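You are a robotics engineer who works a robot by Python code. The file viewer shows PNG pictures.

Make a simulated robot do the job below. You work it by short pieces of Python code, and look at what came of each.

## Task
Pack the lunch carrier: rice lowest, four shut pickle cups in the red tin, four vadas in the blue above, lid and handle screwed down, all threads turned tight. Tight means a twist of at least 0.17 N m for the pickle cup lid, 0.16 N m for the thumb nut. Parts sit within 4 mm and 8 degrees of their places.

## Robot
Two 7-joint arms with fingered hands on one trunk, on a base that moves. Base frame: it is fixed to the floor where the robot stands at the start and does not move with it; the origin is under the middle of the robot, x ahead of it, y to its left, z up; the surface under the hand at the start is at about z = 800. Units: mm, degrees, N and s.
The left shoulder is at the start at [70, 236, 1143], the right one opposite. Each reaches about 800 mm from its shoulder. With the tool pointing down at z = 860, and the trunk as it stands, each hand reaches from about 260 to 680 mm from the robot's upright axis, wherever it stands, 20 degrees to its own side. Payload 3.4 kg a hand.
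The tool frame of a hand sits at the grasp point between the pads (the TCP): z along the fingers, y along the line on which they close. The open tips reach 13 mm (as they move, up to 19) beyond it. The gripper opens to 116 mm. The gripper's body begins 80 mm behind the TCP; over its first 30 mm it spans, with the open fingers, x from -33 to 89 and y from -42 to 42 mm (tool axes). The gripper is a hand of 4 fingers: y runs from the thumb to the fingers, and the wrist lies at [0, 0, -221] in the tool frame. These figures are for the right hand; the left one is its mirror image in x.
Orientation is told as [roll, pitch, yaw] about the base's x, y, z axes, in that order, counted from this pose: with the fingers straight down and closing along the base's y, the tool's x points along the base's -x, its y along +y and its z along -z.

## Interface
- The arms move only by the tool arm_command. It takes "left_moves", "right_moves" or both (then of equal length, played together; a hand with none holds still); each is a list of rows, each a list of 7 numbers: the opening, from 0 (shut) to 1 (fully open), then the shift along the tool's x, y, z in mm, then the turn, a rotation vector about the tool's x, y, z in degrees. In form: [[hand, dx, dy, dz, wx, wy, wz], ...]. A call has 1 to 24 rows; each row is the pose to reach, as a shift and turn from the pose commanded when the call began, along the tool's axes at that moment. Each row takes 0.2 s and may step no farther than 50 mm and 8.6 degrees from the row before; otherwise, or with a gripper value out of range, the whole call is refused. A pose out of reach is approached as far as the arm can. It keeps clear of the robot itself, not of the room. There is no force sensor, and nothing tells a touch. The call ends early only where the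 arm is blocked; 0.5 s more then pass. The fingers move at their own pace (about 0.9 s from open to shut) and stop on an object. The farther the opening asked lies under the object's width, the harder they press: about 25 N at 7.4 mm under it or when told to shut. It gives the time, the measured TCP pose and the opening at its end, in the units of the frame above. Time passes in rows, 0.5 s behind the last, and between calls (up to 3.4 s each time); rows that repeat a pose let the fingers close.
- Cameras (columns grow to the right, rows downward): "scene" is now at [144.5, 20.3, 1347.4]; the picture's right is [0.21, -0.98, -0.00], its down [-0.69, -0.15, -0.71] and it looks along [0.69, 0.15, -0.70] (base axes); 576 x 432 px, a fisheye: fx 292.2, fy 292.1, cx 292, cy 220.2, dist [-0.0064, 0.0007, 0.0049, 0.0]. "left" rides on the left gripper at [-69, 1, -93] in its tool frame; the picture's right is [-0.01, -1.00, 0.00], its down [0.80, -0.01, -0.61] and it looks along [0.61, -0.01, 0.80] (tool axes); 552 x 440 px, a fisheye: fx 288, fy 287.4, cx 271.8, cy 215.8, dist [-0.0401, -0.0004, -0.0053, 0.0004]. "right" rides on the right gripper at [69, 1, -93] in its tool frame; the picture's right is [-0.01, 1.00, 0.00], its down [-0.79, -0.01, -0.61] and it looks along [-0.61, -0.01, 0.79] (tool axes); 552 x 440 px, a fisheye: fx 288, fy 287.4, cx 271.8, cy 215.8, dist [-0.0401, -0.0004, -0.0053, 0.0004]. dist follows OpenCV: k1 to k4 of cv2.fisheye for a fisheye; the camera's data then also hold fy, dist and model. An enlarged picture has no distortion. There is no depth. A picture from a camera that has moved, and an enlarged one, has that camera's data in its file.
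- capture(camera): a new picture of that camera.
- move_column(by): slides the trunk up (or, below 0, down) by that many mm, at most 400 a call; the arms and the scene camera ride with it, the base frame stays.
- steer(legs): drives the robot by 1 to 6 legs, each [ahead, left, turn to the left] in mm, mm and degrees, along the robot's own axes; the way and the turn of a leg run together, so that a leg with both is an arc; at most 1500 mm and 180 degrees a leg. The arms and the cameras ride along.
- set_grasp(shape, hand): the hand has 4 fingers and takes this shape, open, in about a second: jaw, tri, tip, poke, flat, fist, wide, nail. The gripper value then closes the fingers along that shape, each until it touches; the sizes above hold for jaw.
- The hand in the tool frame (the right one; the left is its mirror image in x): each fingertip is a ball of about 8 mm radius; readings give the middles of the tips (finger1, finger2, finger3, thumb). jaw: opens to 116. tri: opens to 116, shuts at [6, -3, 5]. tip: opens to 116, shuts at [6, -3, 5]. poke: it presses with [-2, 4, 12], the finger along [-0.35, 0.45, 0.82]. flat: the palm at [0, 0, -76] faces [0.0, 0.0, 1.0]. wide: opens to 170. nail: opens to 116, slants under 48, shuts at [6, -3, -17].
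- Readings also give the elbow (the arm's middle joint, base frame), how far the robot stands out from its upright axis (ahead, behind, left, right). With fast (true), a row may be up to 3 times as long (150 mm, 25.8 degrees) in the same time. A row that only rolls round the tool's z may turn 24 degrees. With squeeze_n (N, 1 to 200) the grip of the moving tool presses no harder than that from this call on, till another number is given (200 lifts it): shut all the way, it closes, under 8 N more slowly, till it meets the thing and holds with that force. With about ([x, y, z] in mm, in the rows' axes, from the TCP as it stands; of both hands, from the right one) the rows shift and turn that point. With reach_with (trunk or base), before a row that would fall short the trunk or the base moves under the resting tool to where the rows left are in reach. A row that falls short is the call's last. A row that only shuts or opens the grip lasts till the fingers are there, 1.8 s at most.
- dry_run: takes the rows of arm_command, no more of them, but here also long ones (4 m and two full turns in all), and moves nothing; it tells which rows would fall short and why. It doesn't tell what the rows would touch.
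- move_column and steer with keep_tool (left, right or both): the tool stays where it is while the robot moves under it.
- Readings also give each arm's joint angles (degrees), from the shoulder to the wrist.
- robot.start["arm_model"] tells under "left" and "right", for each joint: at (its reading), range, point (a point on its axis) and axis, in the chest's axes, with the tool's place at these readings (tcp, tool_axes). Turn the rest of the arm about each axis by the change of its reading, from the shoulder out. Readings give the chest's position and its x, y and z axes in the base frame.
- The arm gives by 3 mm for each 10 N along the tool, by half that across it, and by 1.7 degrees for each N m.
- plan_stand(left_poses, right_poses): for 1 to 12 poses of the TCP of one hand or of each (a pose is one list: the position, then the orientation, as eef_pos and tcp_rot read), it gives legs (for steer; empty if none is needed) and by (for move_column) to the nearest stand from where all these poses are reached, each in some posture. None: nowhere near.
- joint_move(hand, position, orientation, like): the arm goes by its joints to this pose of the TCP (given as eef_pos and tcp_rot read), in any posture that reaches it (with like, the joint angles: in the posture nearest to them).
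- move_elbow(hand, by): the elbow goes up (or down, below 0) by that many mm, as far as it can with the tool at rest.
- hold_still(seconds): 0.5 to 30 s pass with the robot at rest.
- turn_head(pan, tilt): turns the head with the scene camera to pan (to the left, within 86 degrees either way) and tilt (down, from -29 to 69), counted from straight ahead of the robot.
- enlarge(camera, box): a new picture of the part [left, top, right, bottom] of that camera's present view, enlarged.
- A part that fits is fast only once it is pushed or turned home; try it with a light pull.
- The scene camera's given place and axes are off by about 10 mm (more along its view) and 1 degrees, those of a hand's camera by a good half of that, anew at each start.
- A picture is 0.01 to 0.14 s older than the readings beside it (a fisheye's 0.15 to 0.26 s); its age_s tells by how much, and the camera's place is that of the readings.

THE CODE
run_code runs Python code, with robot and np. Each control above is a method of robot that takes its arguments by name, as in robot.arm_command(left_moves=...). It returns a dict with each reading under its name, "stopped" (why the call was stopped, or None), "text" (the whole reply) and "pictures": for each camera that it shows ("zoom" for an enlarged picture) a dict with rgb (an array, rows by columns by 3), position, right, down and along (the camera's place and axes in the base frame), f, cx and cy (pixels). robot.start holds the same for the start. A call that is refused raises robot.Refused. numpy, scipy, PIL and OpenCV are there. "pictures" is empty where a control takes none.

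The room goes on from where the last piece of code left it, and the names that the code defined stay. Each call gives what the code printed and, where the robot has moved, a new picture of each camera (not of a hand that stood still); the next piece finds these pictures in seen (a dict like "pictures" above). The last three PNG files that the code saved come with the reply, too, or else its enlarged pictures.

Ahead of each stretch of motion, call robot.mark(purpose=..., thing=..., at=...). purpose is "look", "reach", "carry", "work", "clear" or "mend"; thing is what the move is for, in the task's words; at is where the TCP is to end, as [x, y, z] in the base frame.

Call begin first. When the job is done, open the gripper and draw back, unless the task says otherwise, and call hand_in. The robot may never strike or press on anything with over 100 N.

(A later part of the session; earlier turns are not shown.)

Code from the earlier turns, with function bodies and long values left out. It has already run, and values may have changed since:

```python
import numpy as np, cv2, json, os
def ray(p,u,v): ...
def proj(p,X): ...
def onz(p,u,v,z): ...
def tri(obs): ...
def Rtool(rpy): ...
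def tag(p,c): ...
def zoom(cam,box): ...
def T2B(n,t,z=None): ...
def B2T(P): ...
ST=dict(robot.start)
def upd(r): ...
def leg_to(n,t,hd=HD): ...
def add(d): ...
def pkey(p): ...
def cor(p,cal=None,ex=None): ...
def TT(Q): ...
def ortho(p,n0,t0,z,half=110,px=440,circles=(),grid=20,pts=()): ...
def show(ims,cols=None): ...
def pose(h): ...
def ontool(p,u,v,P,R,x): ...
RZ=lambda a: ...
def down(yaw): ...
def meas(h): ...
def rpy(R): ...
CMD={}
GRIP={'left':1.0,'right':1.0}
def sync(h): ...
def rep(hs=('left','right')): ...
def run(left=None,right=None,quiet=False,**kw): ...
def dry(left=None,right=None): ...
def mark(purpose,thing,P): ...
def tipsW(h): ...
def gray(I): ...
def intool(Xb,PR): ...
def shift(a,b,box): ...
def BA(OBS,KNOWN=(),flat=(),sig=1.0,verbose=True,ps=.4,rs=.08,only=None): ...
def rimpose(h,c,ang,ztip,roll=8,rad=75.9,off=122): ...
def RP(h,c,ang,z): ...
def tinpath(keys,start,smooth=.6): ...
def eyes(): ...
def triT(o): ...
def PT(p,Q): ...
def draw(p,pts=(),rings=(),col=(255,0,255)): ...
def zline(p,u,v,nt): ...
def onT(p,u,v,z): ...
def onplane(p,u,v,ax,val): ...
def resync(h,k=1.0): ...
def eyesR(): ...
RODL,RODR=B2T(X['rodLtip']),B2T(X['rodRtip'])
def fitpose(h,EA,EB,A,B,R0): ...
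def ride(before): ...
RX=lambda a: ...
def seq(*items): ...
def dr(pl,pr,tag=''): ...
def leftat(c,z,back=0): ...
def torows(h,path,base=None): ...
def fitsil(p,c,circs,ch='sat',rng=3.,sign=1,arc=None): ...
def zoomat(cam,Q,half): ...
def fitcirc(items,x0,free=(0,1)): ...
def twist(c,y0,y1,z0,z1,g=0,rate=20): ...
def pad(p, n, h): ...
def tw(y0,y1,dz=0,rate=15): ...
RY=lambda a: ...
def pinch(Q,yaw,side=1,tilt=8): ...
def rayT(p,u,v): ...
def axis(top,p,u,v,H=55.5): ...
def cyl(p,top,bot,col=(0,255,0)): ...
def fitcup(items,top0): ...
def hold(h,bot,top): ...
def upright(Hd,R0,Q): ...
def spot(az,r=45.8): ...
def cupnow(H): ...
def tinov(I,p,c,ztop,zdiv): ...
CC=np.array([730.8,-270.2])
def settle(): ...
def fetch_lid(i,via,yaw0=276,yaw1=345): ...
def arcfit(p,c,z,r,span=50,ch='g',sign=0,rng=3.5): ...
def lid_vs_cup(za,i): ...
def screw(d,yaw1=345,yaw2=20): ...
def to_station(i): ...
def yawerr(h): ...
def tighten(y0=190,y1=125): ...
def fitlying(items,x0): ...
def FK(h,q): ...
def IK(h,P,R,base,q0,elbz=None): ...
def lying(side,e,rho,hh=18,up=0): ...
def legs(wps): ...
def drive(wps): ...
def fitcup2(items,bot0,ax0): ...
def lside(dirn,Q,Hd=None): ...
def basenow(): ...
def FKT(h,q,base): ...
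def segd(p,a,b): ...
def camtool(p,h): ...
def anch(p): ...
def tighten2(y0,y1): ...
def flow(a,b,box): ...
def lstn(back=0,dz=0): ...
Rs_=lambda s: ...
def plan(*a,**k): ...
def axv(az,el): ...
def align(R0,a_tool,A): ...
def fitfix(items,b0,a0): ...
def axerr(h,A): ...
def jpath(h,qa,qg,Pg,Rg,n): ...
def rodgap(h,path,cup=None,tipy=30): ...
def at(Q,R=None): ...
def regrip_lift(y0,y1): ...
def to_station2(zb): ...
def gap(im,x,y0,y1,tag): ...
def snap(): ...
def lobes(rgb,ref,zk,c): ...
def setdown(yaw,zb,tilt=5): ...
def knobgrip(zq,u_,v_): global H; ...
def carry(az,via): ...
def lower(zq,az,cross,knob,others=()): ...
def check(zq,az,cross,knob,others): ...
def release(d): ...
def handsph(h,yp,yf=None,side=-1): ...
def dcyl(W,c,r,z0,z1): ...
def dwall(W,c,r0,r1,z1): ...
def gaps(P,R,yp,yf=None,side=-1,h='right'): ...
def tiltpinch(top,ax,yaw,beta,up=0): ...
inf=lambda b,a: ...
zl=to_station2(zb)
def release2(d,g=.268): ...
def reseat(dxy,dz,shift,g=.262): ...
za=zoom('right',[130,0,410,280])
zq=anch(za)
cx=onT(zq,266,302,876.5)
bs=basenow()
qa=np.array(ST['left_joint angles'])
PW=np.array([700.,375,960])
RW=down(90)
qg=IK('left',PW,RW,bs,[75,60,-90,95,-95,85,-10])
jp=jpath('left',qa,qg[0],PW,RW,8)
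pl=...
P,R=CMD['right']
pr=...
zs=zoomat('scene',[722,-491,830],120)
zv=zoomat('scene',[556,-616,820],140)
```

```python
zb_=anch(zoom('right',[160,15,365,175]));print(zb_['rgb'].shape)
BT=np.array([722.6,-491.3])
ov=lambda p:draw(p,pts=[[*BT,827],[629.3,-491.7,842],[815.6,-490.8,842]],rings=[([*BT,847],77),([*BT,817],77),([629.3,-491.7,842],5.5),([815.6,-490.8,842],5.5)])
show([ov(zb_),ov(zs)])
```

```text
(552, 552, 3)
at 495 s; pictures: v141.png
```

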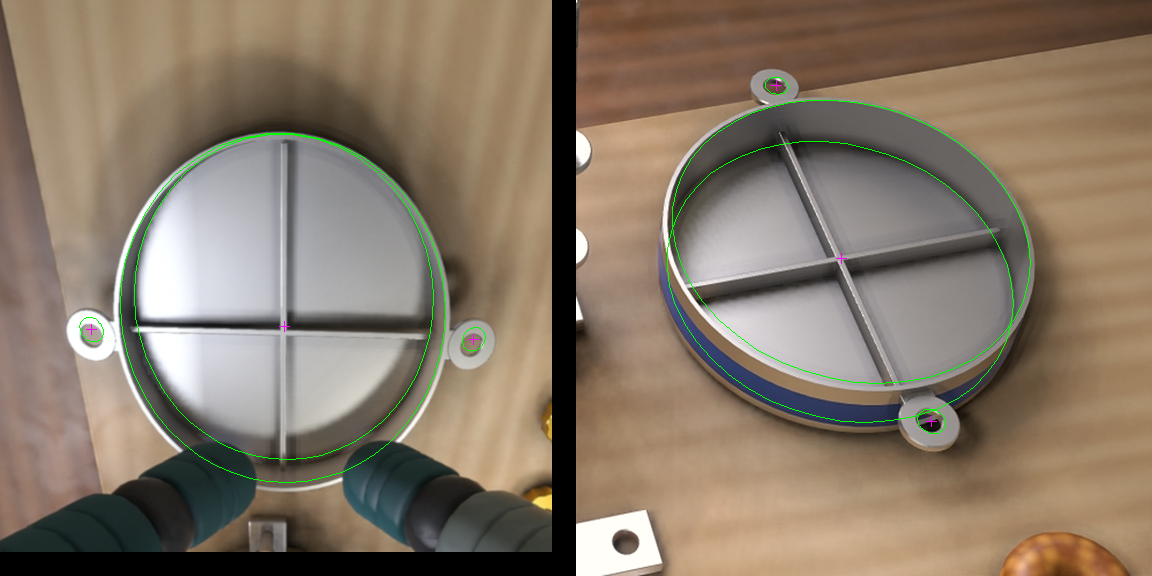

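```python
c=onT(zb_,283,333,827);eA=onT(zb_,91,335,842);eB=onT(zb_,472,343,842);yw=np.degrees(np.arctan2(*(eA-eB)[1::-1]));print(c,eA,eB,yw)
resync('right',1.);cB=(c[:2]+BT)/2*0+c[:2]+[0,-.8]
pr=plan('right',[([*cB,900],down(90+yw),.125,190),([*cB,850],None,.125,110),([*cB,832],None,.125,35)],smooth=.5)
mark('reach','blue tin',[*cB,833])
run(right=pr);print(ST['right_fingertips'])
za=zoom('right',[150,90,400,340]);zs=zoomat('scene',[*cB,830],70);show([za['rgb'],zs['rgb']])
```

```text
[ 723.4 -488.3  827. ] [ 816.4 -488.4  842. ] [ 629.9 -490.   842. ] 0.49153350266339146
right at [ 722. -490.  833.] [ 0.1  0.  90.5] err [-1.4 -0.9  1. ] [-0.    0.1   0.01] w 14.9 j [65, 44, -78, 81, -106, 82, 35]
[[17.6, 15.4, 3.7], [-18.4, 14.8, 3.9], [-19.1, -14.3, 5.7], [19.4, -14.5, 3.4]]
at 498 s; pictures: scene, right, v142.png
```

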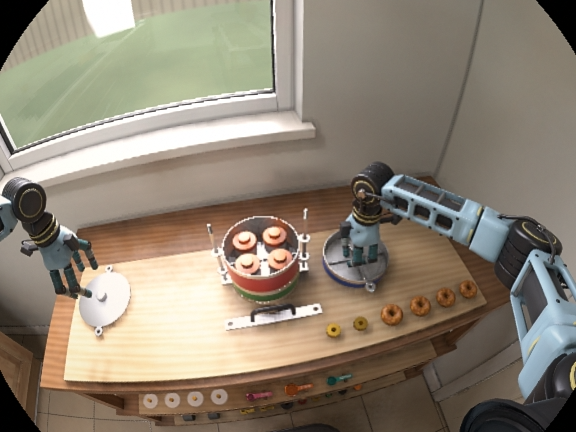

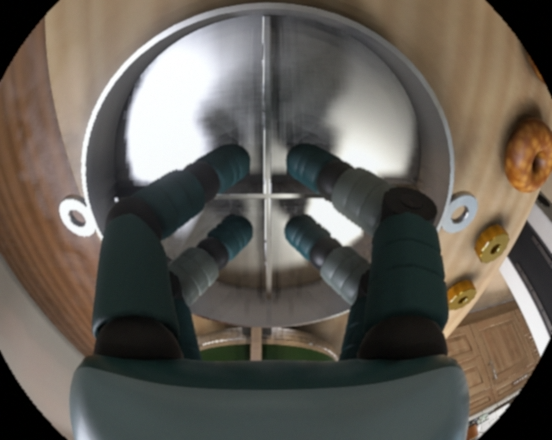

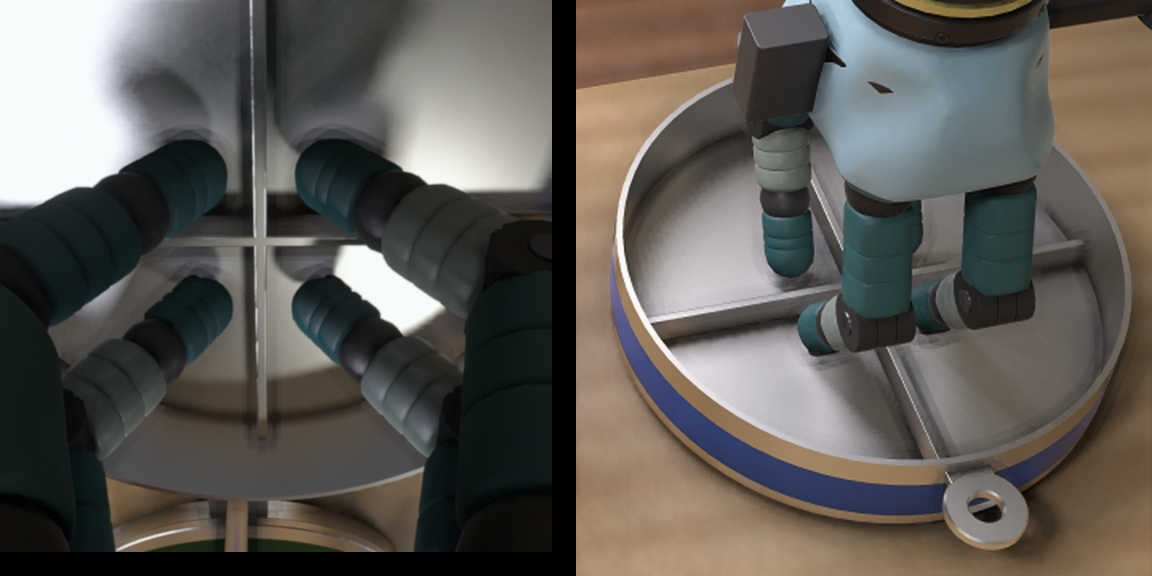

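```python
P,R=CMD['right'];Q=P-[0,0,1.8]
run(right=[(Q,R,.125),(Q,R,.125),(Q,R,0),(Q,R,0),(Q,R,0)]);print(ST['right_fingertips']);zc=meas('right')[0][2]
z0=zoom('right',[40,0,500,340])
mark('carry','blue tin',Q+[0,0,18])
run(right=plan('right',[(Q+[0,0,18],None,0,35)],smooth=.3));print(ST['right_fingertips'])
z1=zoom('right',[40,0,500,340]);zs=zoomat('scene',[*cB,845],115);show([z0['rgb'],z1['rgb'],zs['rgb']])
```

```text
right at [ 725.1 -488.3  832. ] [ 0.3  0.  90.2] err [1.7 0.8 1.8] [-0.    0.3  -0.29] w 1.0 j [65, 44, -78, 81, -106, 82, 36]
[[18.8, 7.5, 3.5], [-19.5, 7.3, 3.8], [-18.7, -5.9, 3.2], [19.4, -5.7, 4.0]]
right at [ 723.1 -488.7  847.8] [ 0.4 -0.1 90.2] err [-0.3  0.4 -0.4] [ 0.1   0.4  -0.29] w 2.1 j [66, 45, -78, 82, -106, 84, 36]
[[18.8, 5.4, 2.3], [-19.5, 7.3, 3.8], [-19.8, -5.9, 3.4], [19.6, -6.1, 3.4]]
at 501 s; pictures: scene, right, v143.png
```

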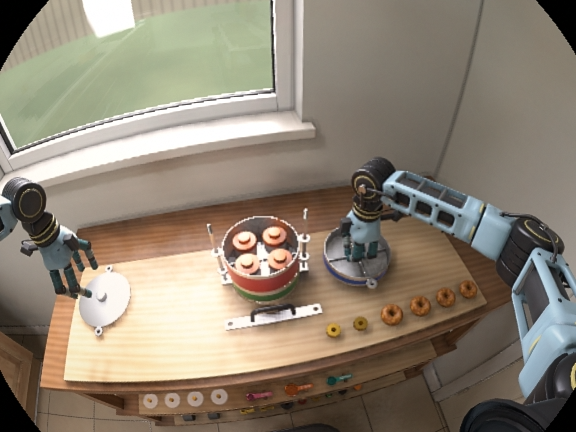

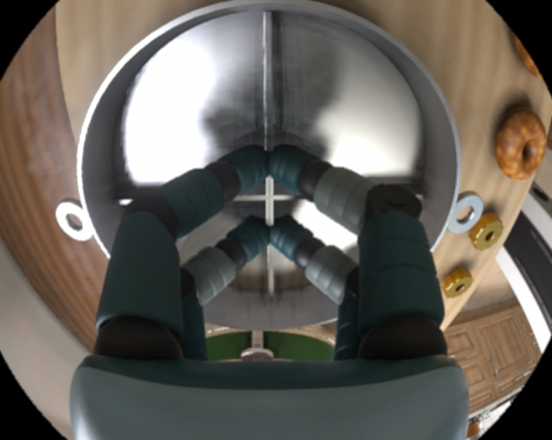

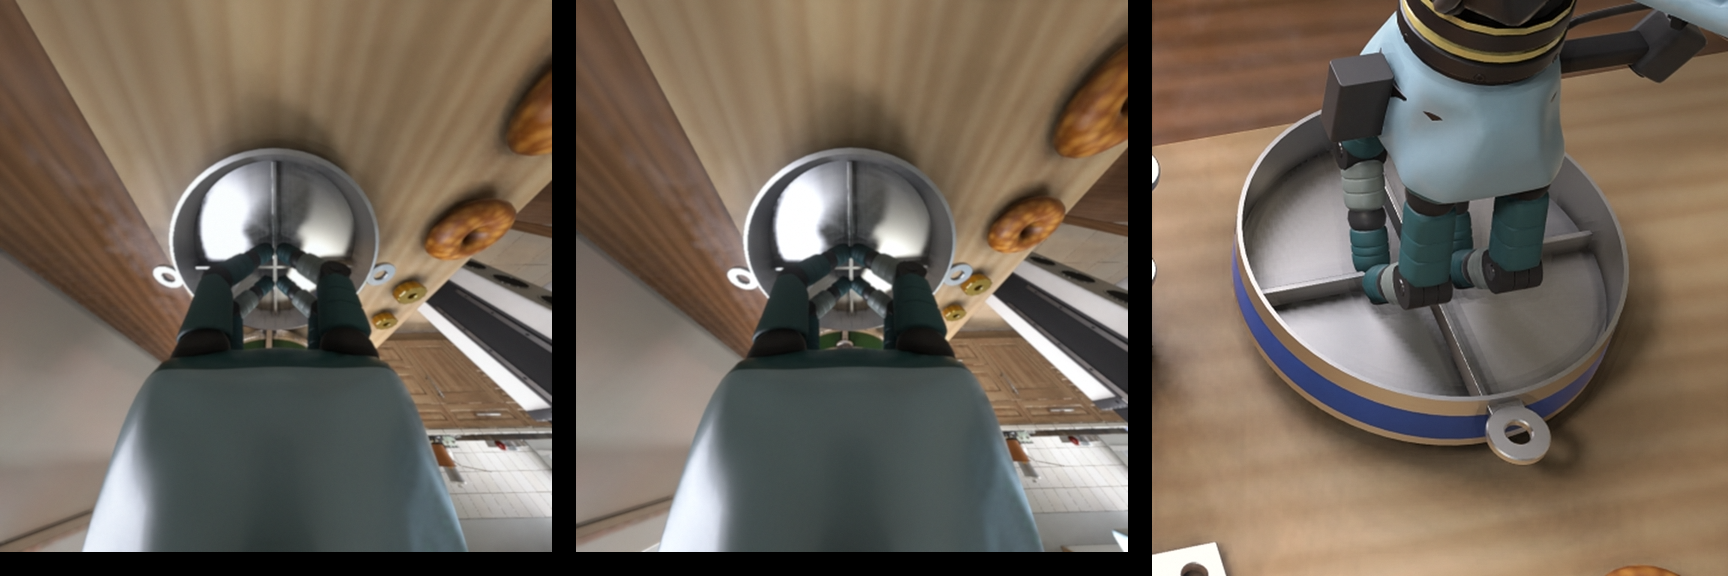

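```python
zA=anch(zoom('right',[40,180,120,260]));zB=anch(zoom('right',[430,175,510,255]));P,R=meas('right')
sA=zoomat('scene',[816,-489,858],25);sB=zoomat('scene',[630,-490,858],25);show([zA['rgb'],zB['rgb'],sA['rgb'],sB['rgb']],2);print(RODL,RODR)
```

```text
[ 731.50098382 -178.01131114 1003.61882681] [ 732.33692916 -363.91765272 1003.73433592]
at 501 s; pictures: v144.png
```

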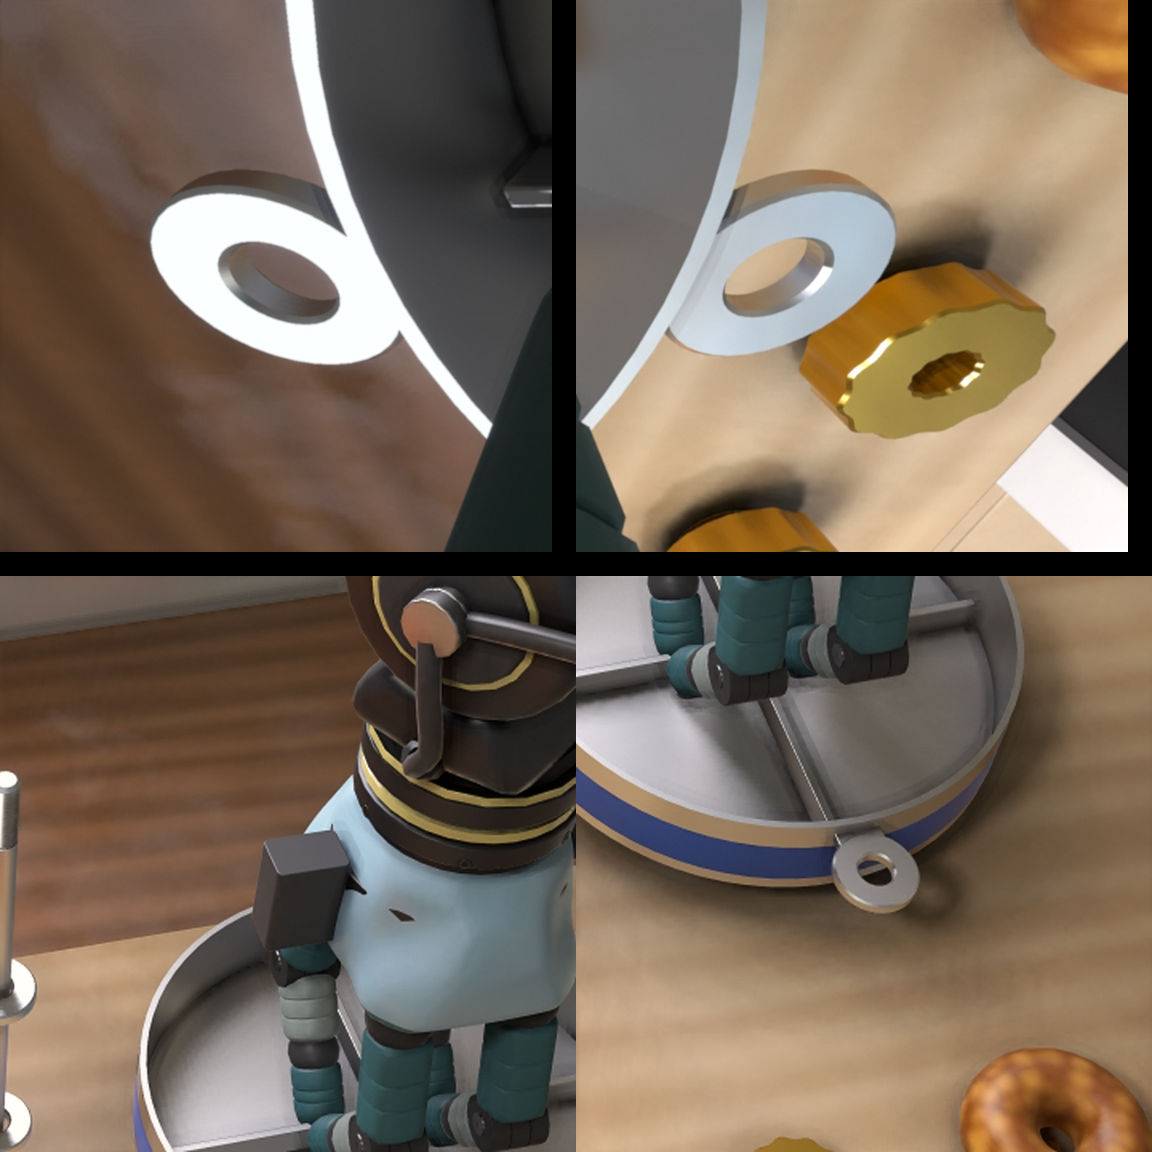

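```python
for z in(856,858,860): 
    a_=onT(zA,279,283,z);b_=onT(zB,203,277,z);print(z,a_,b_,np.linalg.norm(a_-b_).round(1))
print(triT([(zB,203,277),(sB,301,294)]))
def eyes(pA,uA,pB,uB,dz=0,L=186.):
    from scipy.optimize import brentq
    f=lambda z:(B2T(onz(cor(pA),*uA,z+dz/2)),B2T(onz(cor(pB),*uB,z-dz/2)));z0=meas(pA['cam'])[0][2]
    z=brentq(lambda z:np.linalg.norm(f(z)[0]-f(z)[1])-L,z0-70,z0+60);return f(z)
a_,b_=eyes(zA,(279,283),zB,(203,277));P,R=meas('right');EA,EB=R.T@(a_-P),R.T@(b_-P);print(a_,b_,EA,EB)
def over(z,EA,EB,h='right',R0=None): return fitpose(h,EA,EB,np.r_[RODL[:2],z],np.r_[RODR[:2],z],R0)
Pt,Rt=over(1018,EA,EB,R0=down(180));print(Pt,rpy(Rt))
pr=plan('right',[([723,-494,900],down(98),0,110),([724,-494,985],down(125),0,130),([725,-470,1043],down(150),0,120),([729,-370,1052],down(172),0,150),(Pt+[0,0,38],Rt,0,130),(Pt,Rt,0,55)],smooth=.5)
def tingap(path,EA,EB,zb,zt):
    o=[]
    for p,r,g in path:
        c=p+r@(EA+EB)/2;m=99
        for ro in(RODL,RODR):
            for q,rad,low in((c,80,c[2]+zb),(p+r@EA,12,c[2]-4),(p+r@EB,12,c[2]-4)):
                m=min(m,np.hypot(max(0,np.linalg.norm(q[:2]-ro[:2])-rad-4),max(0,low-1003.7)))
        o.append(int(m))
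    return o
print(tingap(pr,EA,EB,-33,5));dry(right=pr)
```

```text
856 [ 818.6 -488.1  856. ] [ 628.1 -489.6  856. ] 190.5
858 [ 816.5 -489.6  858. ] [ 630.2 -491.1  858. ] 186.3
860 [ 814.4 -491.2  860. ] [ 632.3 -492.7  860. ] 182.1
(array([ 628.7, -491.2,  857.1]), array([0.9, 0.9]))
[ 816.33244528 -489.75830883  858.14723752] [ 630.33826153 -491.22923009  858.14723752] [  1.40863506 -93.10731435 -10.99998628] [ 2.23030525 92.8863481  -9.70291858]
[ 730.09982248 -271.14729098 1007.64951316] [ 3.99550370e-01  1.78084692e-03 -1.79995475e+02]
[43, 44, 46, 47, 48, 47, 44, 39, 31, 19, 18, 21, 23, 24, 23, 21, 17, 12, 8, 8, 8, 8]
22 rows; every row is in reach
right fingertips at the last pose, as now bent (base frame): [[800.0, -1.0, 1005.0], [765.0, -15.0, 1004.0], [760.0, -3.0, 1005.0], [796.0, 10.0, 1005.0]]
at 501 s; pictures: scene
```

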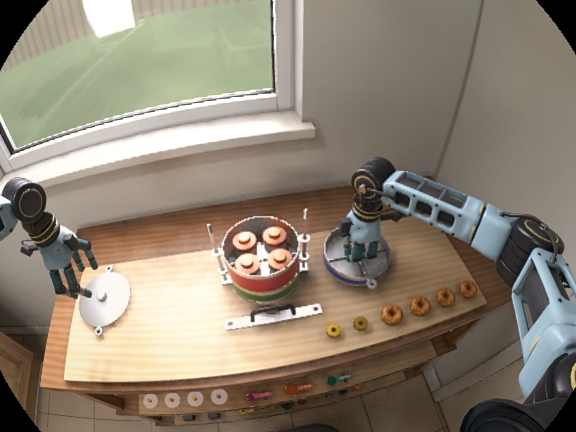

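```python
mark('carry','blue tin',Pt-[0,0,62])
run(right=pr,quiet=True);settle();rep(['right']);print(ST['right_fingertips'])
def eyeviews(h,EA,EB):
    P,R=meas(h);A=P+R@EA;B=P+R@EB;out=[]
    for E_,ro in((A,RODL),(B,RODR)):
        m=(E_+ro)/2;p=tag(robot.capture(camera=h)['pictures'][h],h);u_,v_=PT(p,m)[0];zh=anch(zoom(h,[max(0,u_-42),v_-42,min(552,u_+42),v_+42]))
        p=tag(robot.capture(camera='scene')['pictures']['scene'],'scene');u_,v_=PT(p,m)[0];zs=zoom('scene',[u_-20,v_-20,u_+20,v_+20]);out+=[zh,zs]
    show([draw(p,pts=[q,r]) for p,q,r in zip(out,(A,A,B,B),(RODL,RODL,RODR,RODR))],2);return out
V=eyeviews('right',EA,EB)
```

```text
right at [ 732.4 -270.2 1007.4] [  0.2  -0.3 179.7] err [ 2.3  0.9 -0.2] [ 0.2   0.3  -0.31] w 2.1 j [89, 13, -81, 70, -94, 98, -34]
[[18.8, 5.4, 2.3], [-19.5, 7.3, 3.8], [-19.8, -5.9, 3.4], [19.6, -6.1, 3.4]]
at 506 s; pictures: scene, right, v145.png
```

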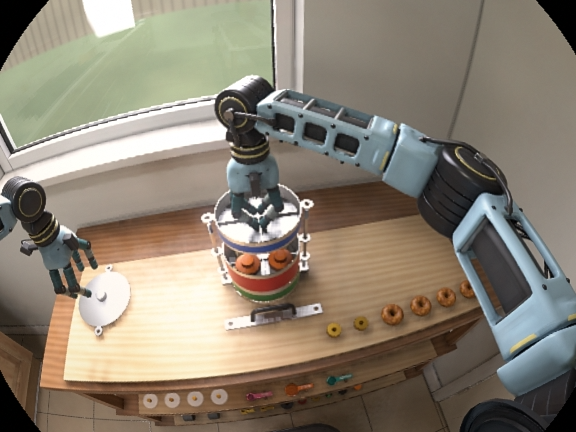

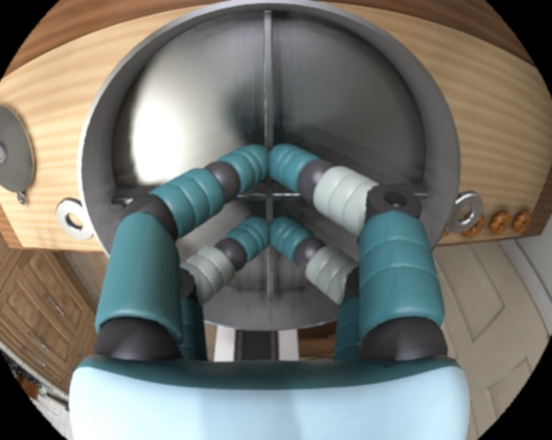

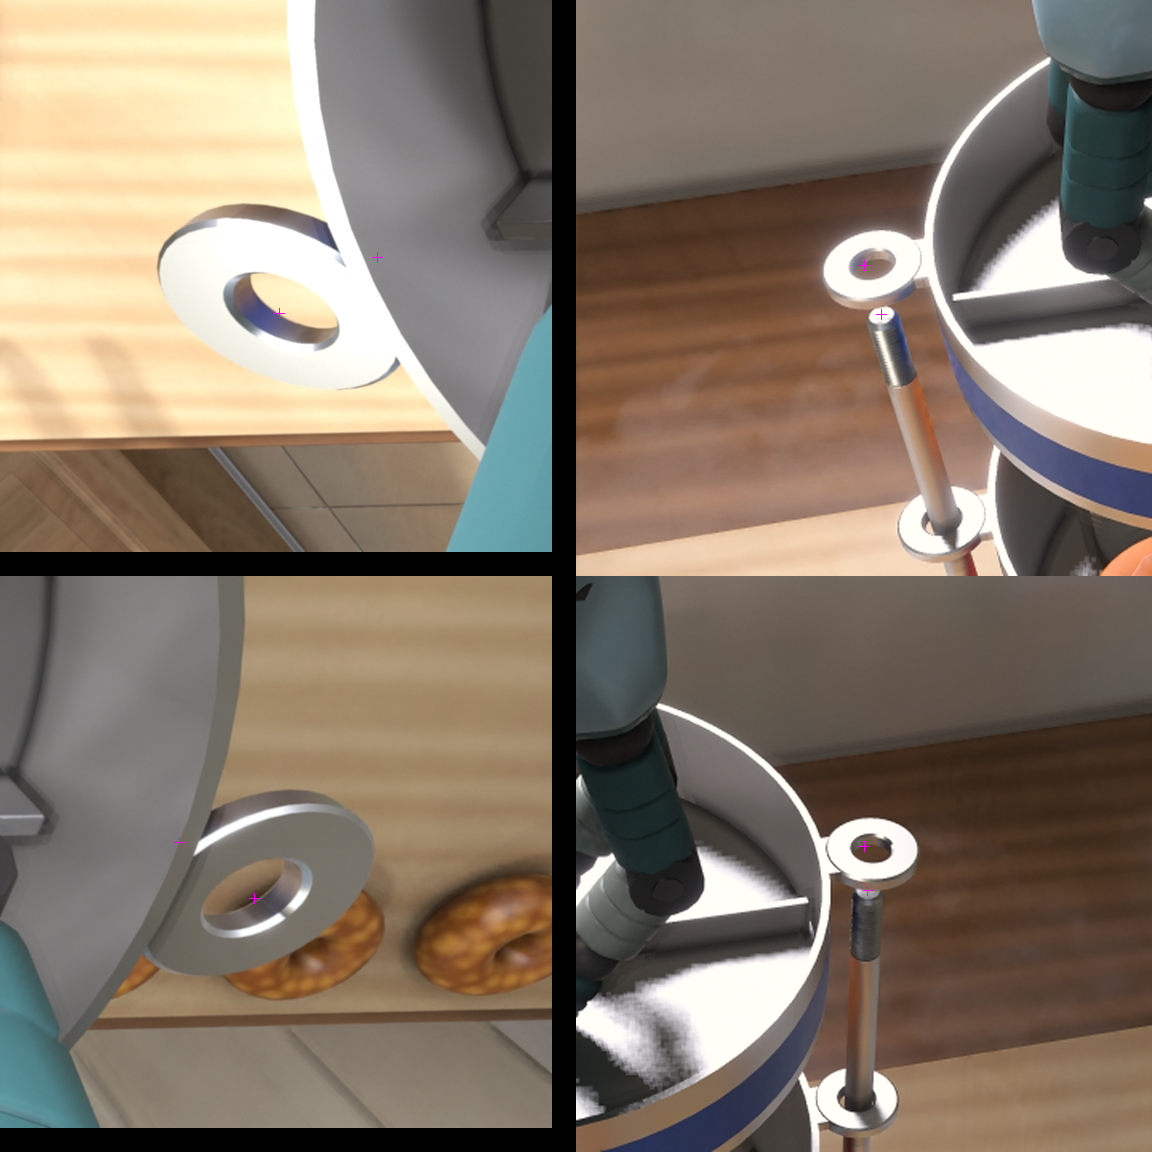

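```python
def eyeoff(V,hA,sA_,hB,sB_,tA=None,tB=None):
    A,eA_=triT([(V[0],*hA),(V[1],*sA_)]);B,eB_=triT([(V[2],*hB),(V[3],*sB_)]);print('tri',A,eA_,B,eB_,'dist',np.linalg.norm(A-B).round(1))
    a_,b_=eyes(V[0],hA,V[2],hB,dz=A[2]-B[2]);print('hand only',a_.round(1),b_.round(1))
    zm=(a_[2]+b_[2])/2;print('scene at that z',onT(V[1],*sA_,a_[2]),onT(V[3],*sB_,b_[2]))
    if tA: print('tips',onT(V[1],*tA,RODL[2]),onT(V[3],*tB,RODR[2]))
    print('rods',RODL.round(1),RODR.round(1));return A,B
A,B=eyeoff(V,(281,310),(296,264),(256,321),(295,272),(306,315),(292,315))
```

```text
tri [ 735.1 -178.4 1018.2] [0.6 0.6] [ 733.8 -364.5 1016.7] [0.5 0.5] dist 186.1
hand only [ 735.1 -177.8 1018.3] [ 733.9 -363.8 1016.8]
scene at that z [ 734.4 -178.9 1018.3] [ 734.1 -364.9 1016.8]
tips [ 731.4 -178.2 1003.6] [ 732.1 -364.1 1003.7]
rods [ 731.5 -178.  1003.6] [ 732.3 -363.9 1003.7]
at 506 s; pictures: none, as the robot has not moved
```

```python
A=np.array([734.8,-178.5,1018.2]);B=np.array([733.95,-364.5,1016.8]);Pc,Rc=CMD['right'];EAc,EBc=Rc.T@(A-Pc),Rc.T@(B-Pc)
P1,R1=over(1011,EAc,EBc,R0=Rc);P2,_=over(1002,EAc,EBc,R0=Rc)
run(right=plan('right',[(P1,R1,0,20),(P2,R1,0,18)],smooth=.3),quiet=True);settle();rep(['right']);print(ST['right_fingertips'])
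V=eyeviews('right',EA,EB)
```

```text
right at [ 729.7 -271.5  992.2] [   0.7   -0.6 -179.9] err [ 2.1 -0.8  0.1] [ 0.13  0.6  -0.42] w 2.1 j [88, 13, -82, 71, -95, 97, -34]
[[18.8, 5.4, 2.3], [-19.0, 7.0, 2.6], [-19.8, -5.9, 3.4], [19.6, -6.1, 3.4]]
at 509 s; pictures: scene, right, v146.png
```

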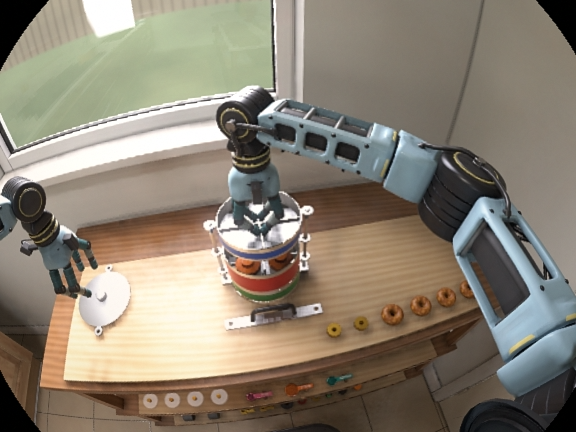

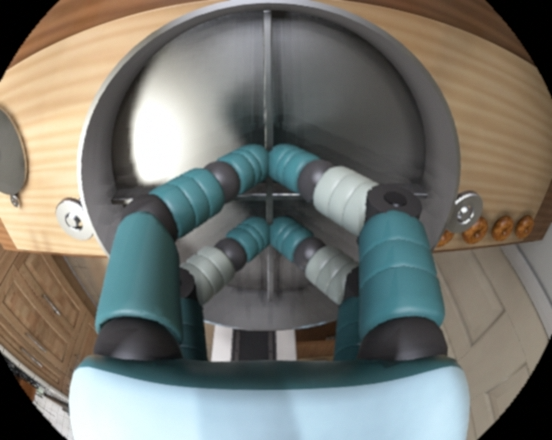

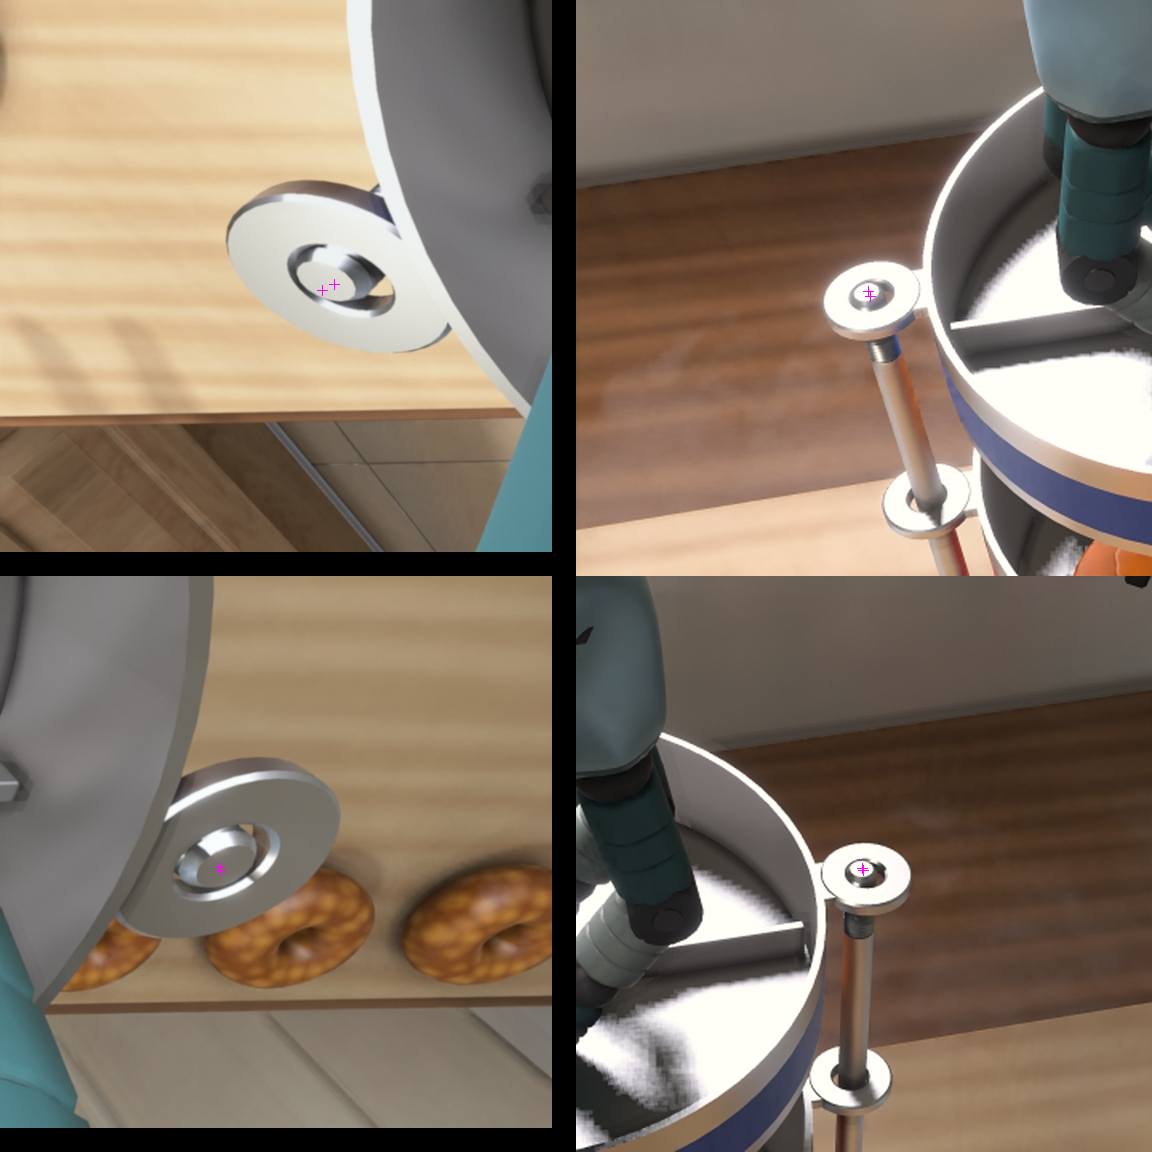

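```python
P,R=CMD['right'];Q=P+[-.5,.9,-47.5]
mark('carry','blue tin',Q)
run(right=plan('right',[(Q+[0,0,12],None,0,45),(Q,None,0,15)],smooth=.4),quiet=True);settle();rep(['right']);print(ST['right_fingertips'])
V=eyeviews('right',EA,EB) if False else None
zs=zoomat('scene',[*CC,930],115);zl=zoomat('left',[*CC,920],110);za=zoom('right',[20,150,150,280]);show([zs['rgb'],zl['rgb']])
```

```text
STOPPED stopped in row 9 (right hand): the arm was blocked; the commanded pose is now the measured one
clock: 510.9
left_eef_pos: [599.3, 340.5, 957.6]
left_tcp_rot: [0.3, 0.3, 110.9]
left_width: 52.1
left_shape: jaw
left_fingertips: [[-18.5, 33.6, 4.3], [19.4, 33.8, 4.5], [18.3, -34.3, 4.1], [-19.1, -34.1, 3.2]]
left_joint angles: [115.2, 63.7, -123.2, 97.3, 99.9, -78.6, -149.7]
left_elbow: [297.3, 362.7, 1235.1]
right_eef_pos: [779.7, 1.0, 967.8]
right_tcp_rot: [0.8, 0.7, -159.5]
right_width: 4.0
right_shape: jaw
right_fingertips: [[19.1, 7.2, 3.2], [-19.0, 7.0, 2.6], [-19.8, -5.9, 3.4], [19.5, -5.6, 1.7]]
right_joint angles: [86.0, 13.4, -83.3, 71.3, -96.7, 94.3, -33.2]
right_elbow: [678.4, -291.0, 1173.7]
right joints allow a turn about the tool's z of: [210.0, -130.0]
trunk travel left (down, up): [-697.0, 243.0]
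robot x, y, heading: [266.2, -152.5, 19.9]
stands out: [631.0, 263.0, 543.0, 338.0]
chest position: [268.8, -147.7, 1187.8]
chest axes: [[0.94, 0.3411, -0.0039], [-0.3411, 0.94, -0.0014], [0.0032, 0.0026, 1.0]]
head pan, tilt: [-12.0, 44.6]
stopped in row 9 (right hand): the arm was blocked; the commanded pose is now the measured one
right at [ 732.1 -268.3  967.8] [   0.8    0.7 -179.7] err [ 4.9  1.5 23.2] [ 0.04 -0.7  -0.22] w 4.0 j [86, 13, -83, 71, -97, 94, -33]
Traceback (most recent call last):
  File "code210", line 3, in <module>
    run(right=plan('right',[(Q+[0,0,12],None,0,45),(Q,None,0,15)],smooth=.4),quiet=True);settle();rep(['right']);print(ST['right_fingertips'])
    ~~~^^^^^^^^^^^^^^^^^^^^^^^^^^^^^^^^^^^^^^^^^^^^^^^^^^^^^^^^^^^^^^^^^^^^^^^^^^^^^^^^^
  File "code15", line 48, in run
    print(r['text']);rep(paths);raise RuntimeError('stopped')
                                ^^^^^^^^^^^^^^^^^^^^^^^^^^^^^
RuntimeError: stopped
at 511 s; pictures: scene, right
```

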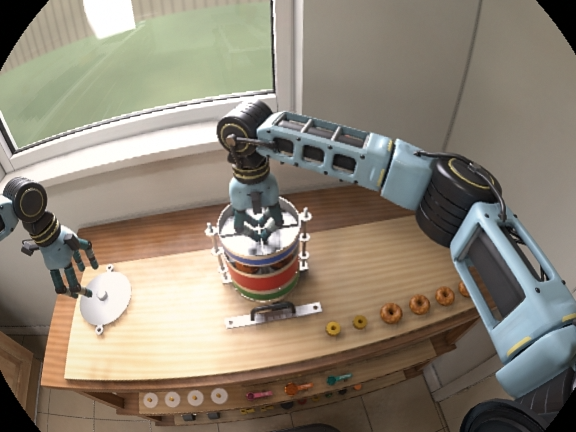

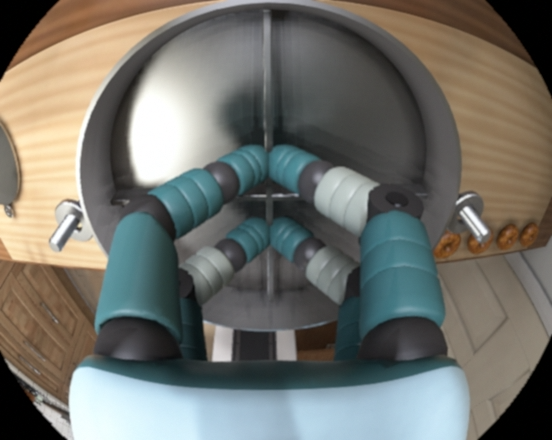

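```python
CMD['right']=meas('right');GRIP['right']=0
zs=zoomat('scene',[*CC,930],115);zl=zoom('left',[230,290,380,425]);P,R=meas('right')
show([draw(zs,pts=[RODL,RODR,P+R@EA,P+R@EB],rings=[([*CC,927.5],79.3)]),zl['rgb']])
```

```text
at 511 s; pictures: v147.png
```

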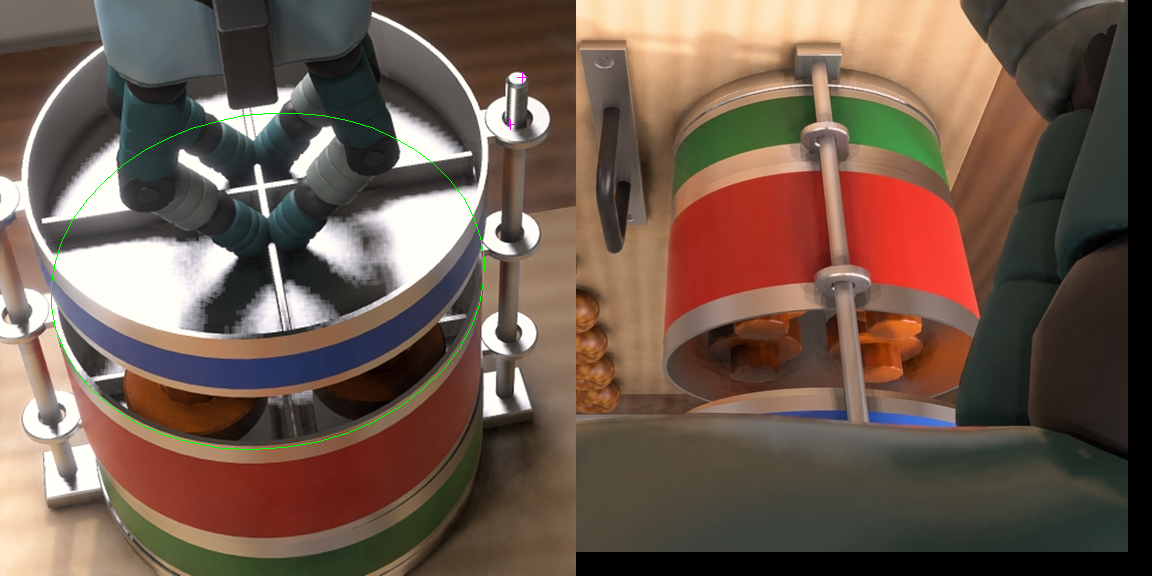

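```python
ims=[]
for ro in(RODL,RODR):
    p=tag(robot.capture(camera='scene')['pictures']['scene'],'scene');u_,v_=PT(p,[*ro[:2],980])[0];z_=zoom('scene',[u_-18,v_-18,u_+18,v_+18]);ims.append(z_)
hA=anch(zoom('right',[30,185,110,265]));hB=anch(zoom('right',[430,175,510,255]))
show([draw(ims[0],pts=[RODL]),draw(ims[1],pts=[RODR]),hA['rgb'],hB['rgb']],2)
```

```text
at 511 s; pictures: v148.png
```

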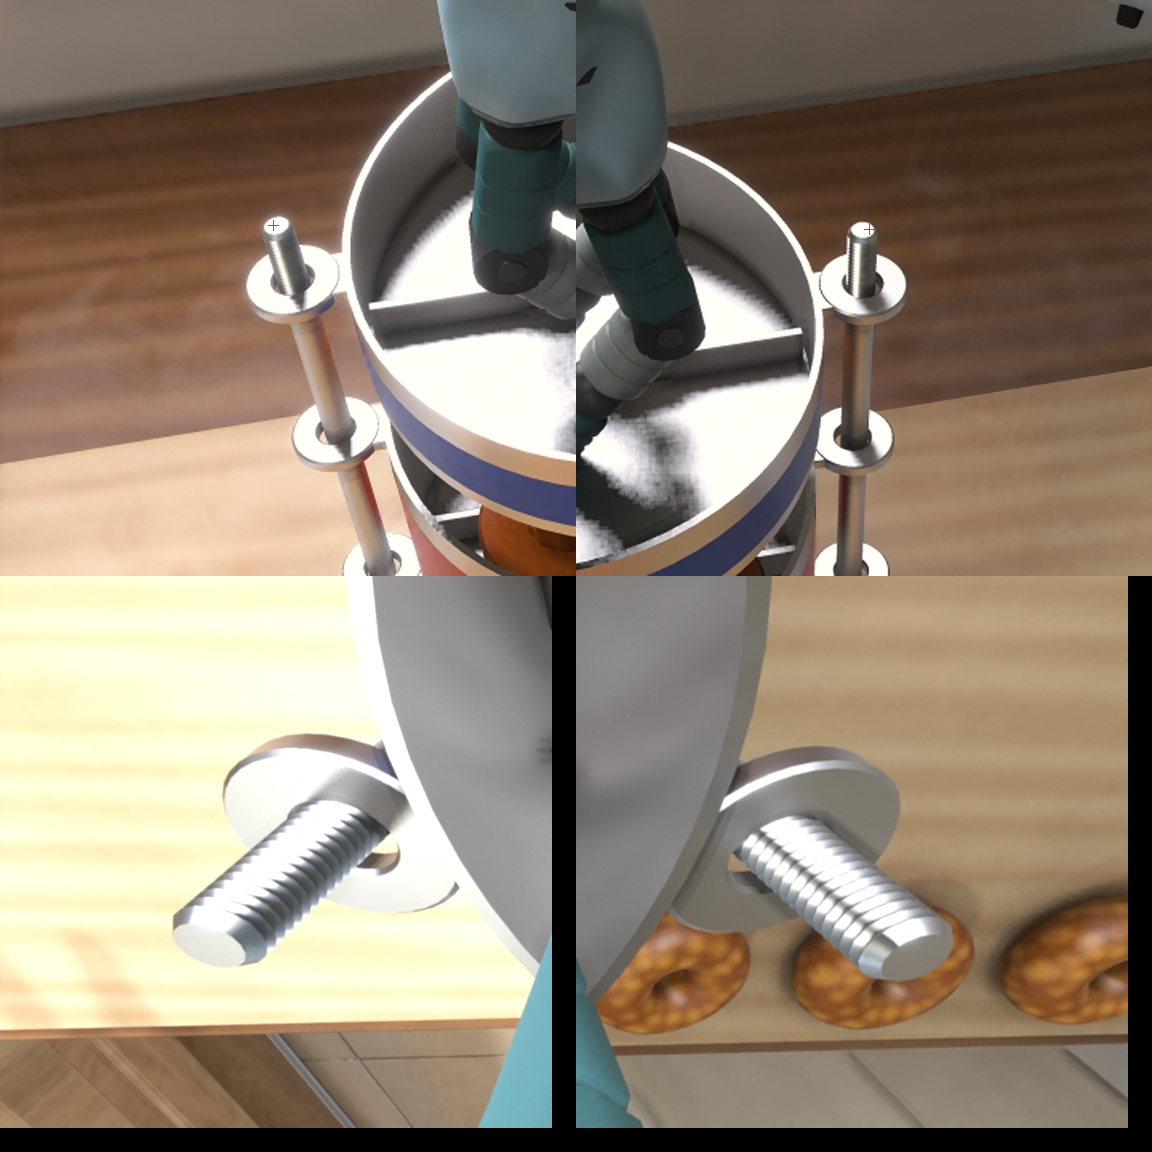

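```python
settle();rep(['right']);print(ST['chest position'],ST['chest axes'],ST['right_fingertips'])
ims=[]
for ro in(RODL,RODR):
    p=tag(robot.capture(camera='scene')['pictures']['scene'],'scene');u_,v_=PT(p,[*ro[:2],980])[0];z_=zoom('scene',[u_-18,v_-18,u_+18,v_+18]);ims.append(z_)
hA=anch(zoom('right',[30,185,110,265]));hB=anch(zoom('right',[430,175,510,255]))
zh=zoomat('scene',[650,-271,815],130)
show([draw(ims[0],pts=[RODL]),draw(ims[1],pts=[RODR]),draw(hA,pts=[RODL]),draw(hB,pts=[RODR])],2);show([draw(zh,pts=[[615.8,-178.8,816.8],[617,-364.7,816.8],[*RODL[:2],821],[*RODR[:2],821]])])
```

```text
right at [ 731.2 -269.7  971.7] [   0.8    0.9 -179.8] err [-0.9 -1.4  3.9] [ 0.  -0.2 -0.1] w 3.8 j [86, 14, -83, 72, -97, 94, -33]
[267.8, -149.0, 1189.1] [[0.9401, 0.341, -0.0033], [-0.341, 0.9401, -0.0012], [0.0027, 0.0022, 1.0]] [[19.1, 7.2, 3.2], [-19.0, 7.0, 2.6], [-19.8, -5.9, 3.4], [19.0, -6.4, 3.1]]
at 511 s; pictures: scene, right, v149.png, v150.png
```

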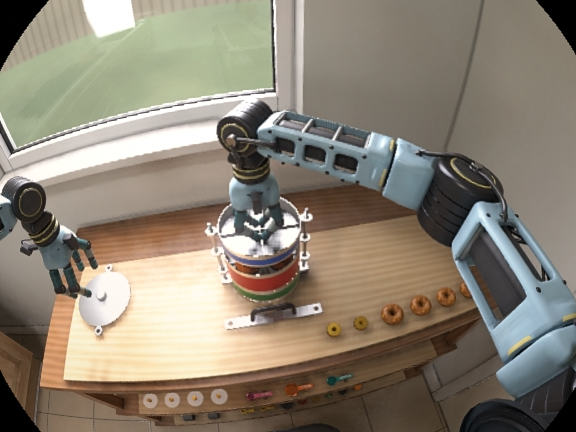

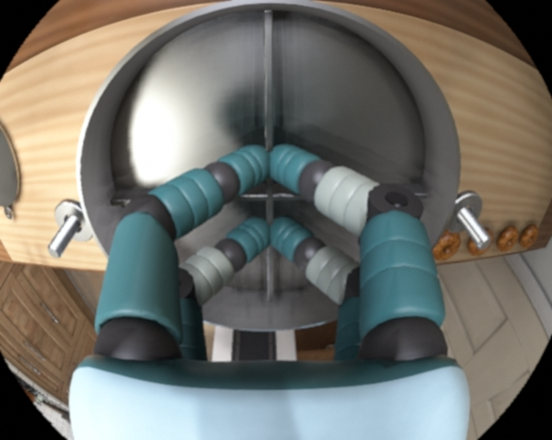

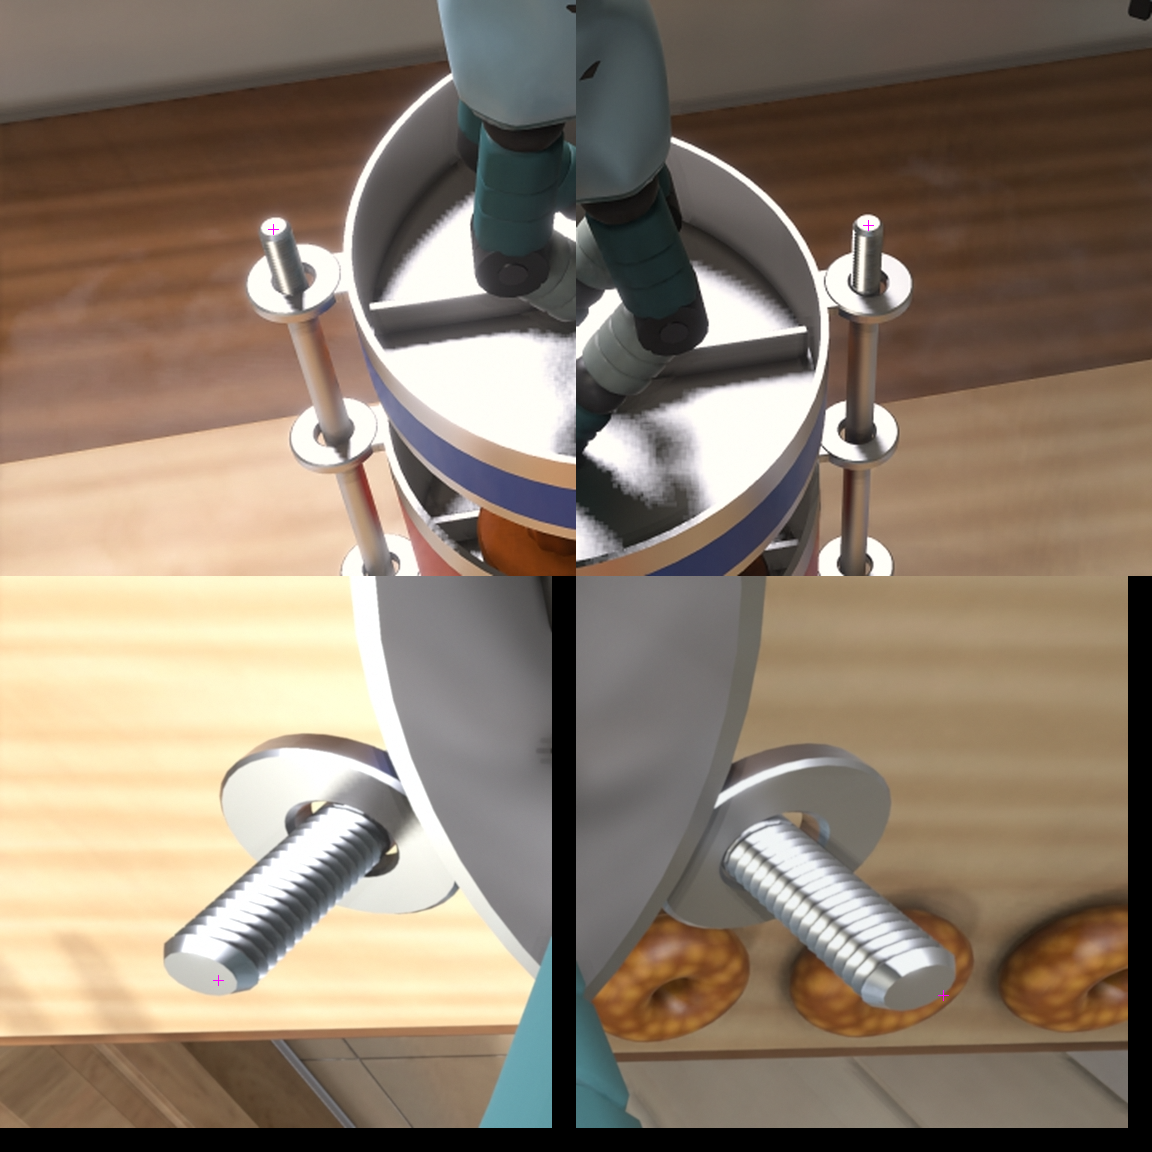

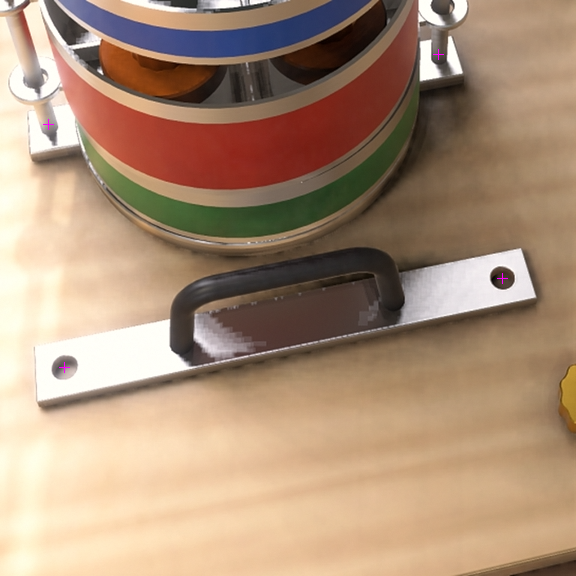

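```python
CMD['right']=meas('right');P,R=CMD['right'];R2=align(R,(EA-EB)/186,np.r_[(RODL-RODR)[:2]/185.9,0]);print(rpy(R2));R2=RY(.9)@R2;print(rpy(R2))
mark('carry','blue tin',P-[0,0,26])
run(right=[(P+[-.2,.4,0],R2,0),(P+[-.3,.6,-2],R2,0),(P+[-.3,.6,-5],R2,0),(P+[-.3,.6,-7],R2,0)]);print(ST['right_fingertips'])
hA=anch(zoom('right',[20,185,110,275]));hB=anch(zoom('right',[430,175,520,265]));zs=zoomat('scene',[*CC,950],130);show([hA['rgb'],hB['rgb'],zs['rgb']])
```

```text
[   0.39558689    0.89890335 -179.99550664]
[ 3.95516315e-01 -1.09664677e-03 -1.79995507e+02]
right at [ 731.7 -269.4  965.6] [ 1.0e-01 -2.0e-01  1.8e+02] err [ 0.8 -0.4  0.9] [ 0.3   0.2  -0.01] w 3.8 j [85, 14, -83, 71, -96, 94, -34]
[[19.1, 7.2, 3.2], [-19.0, 7.0, 2.6], [-19.8, -5.9, 3.4], [19.0, -6.4, 3.1]]
at 513 s; pictures: scene, right, v151.png
```

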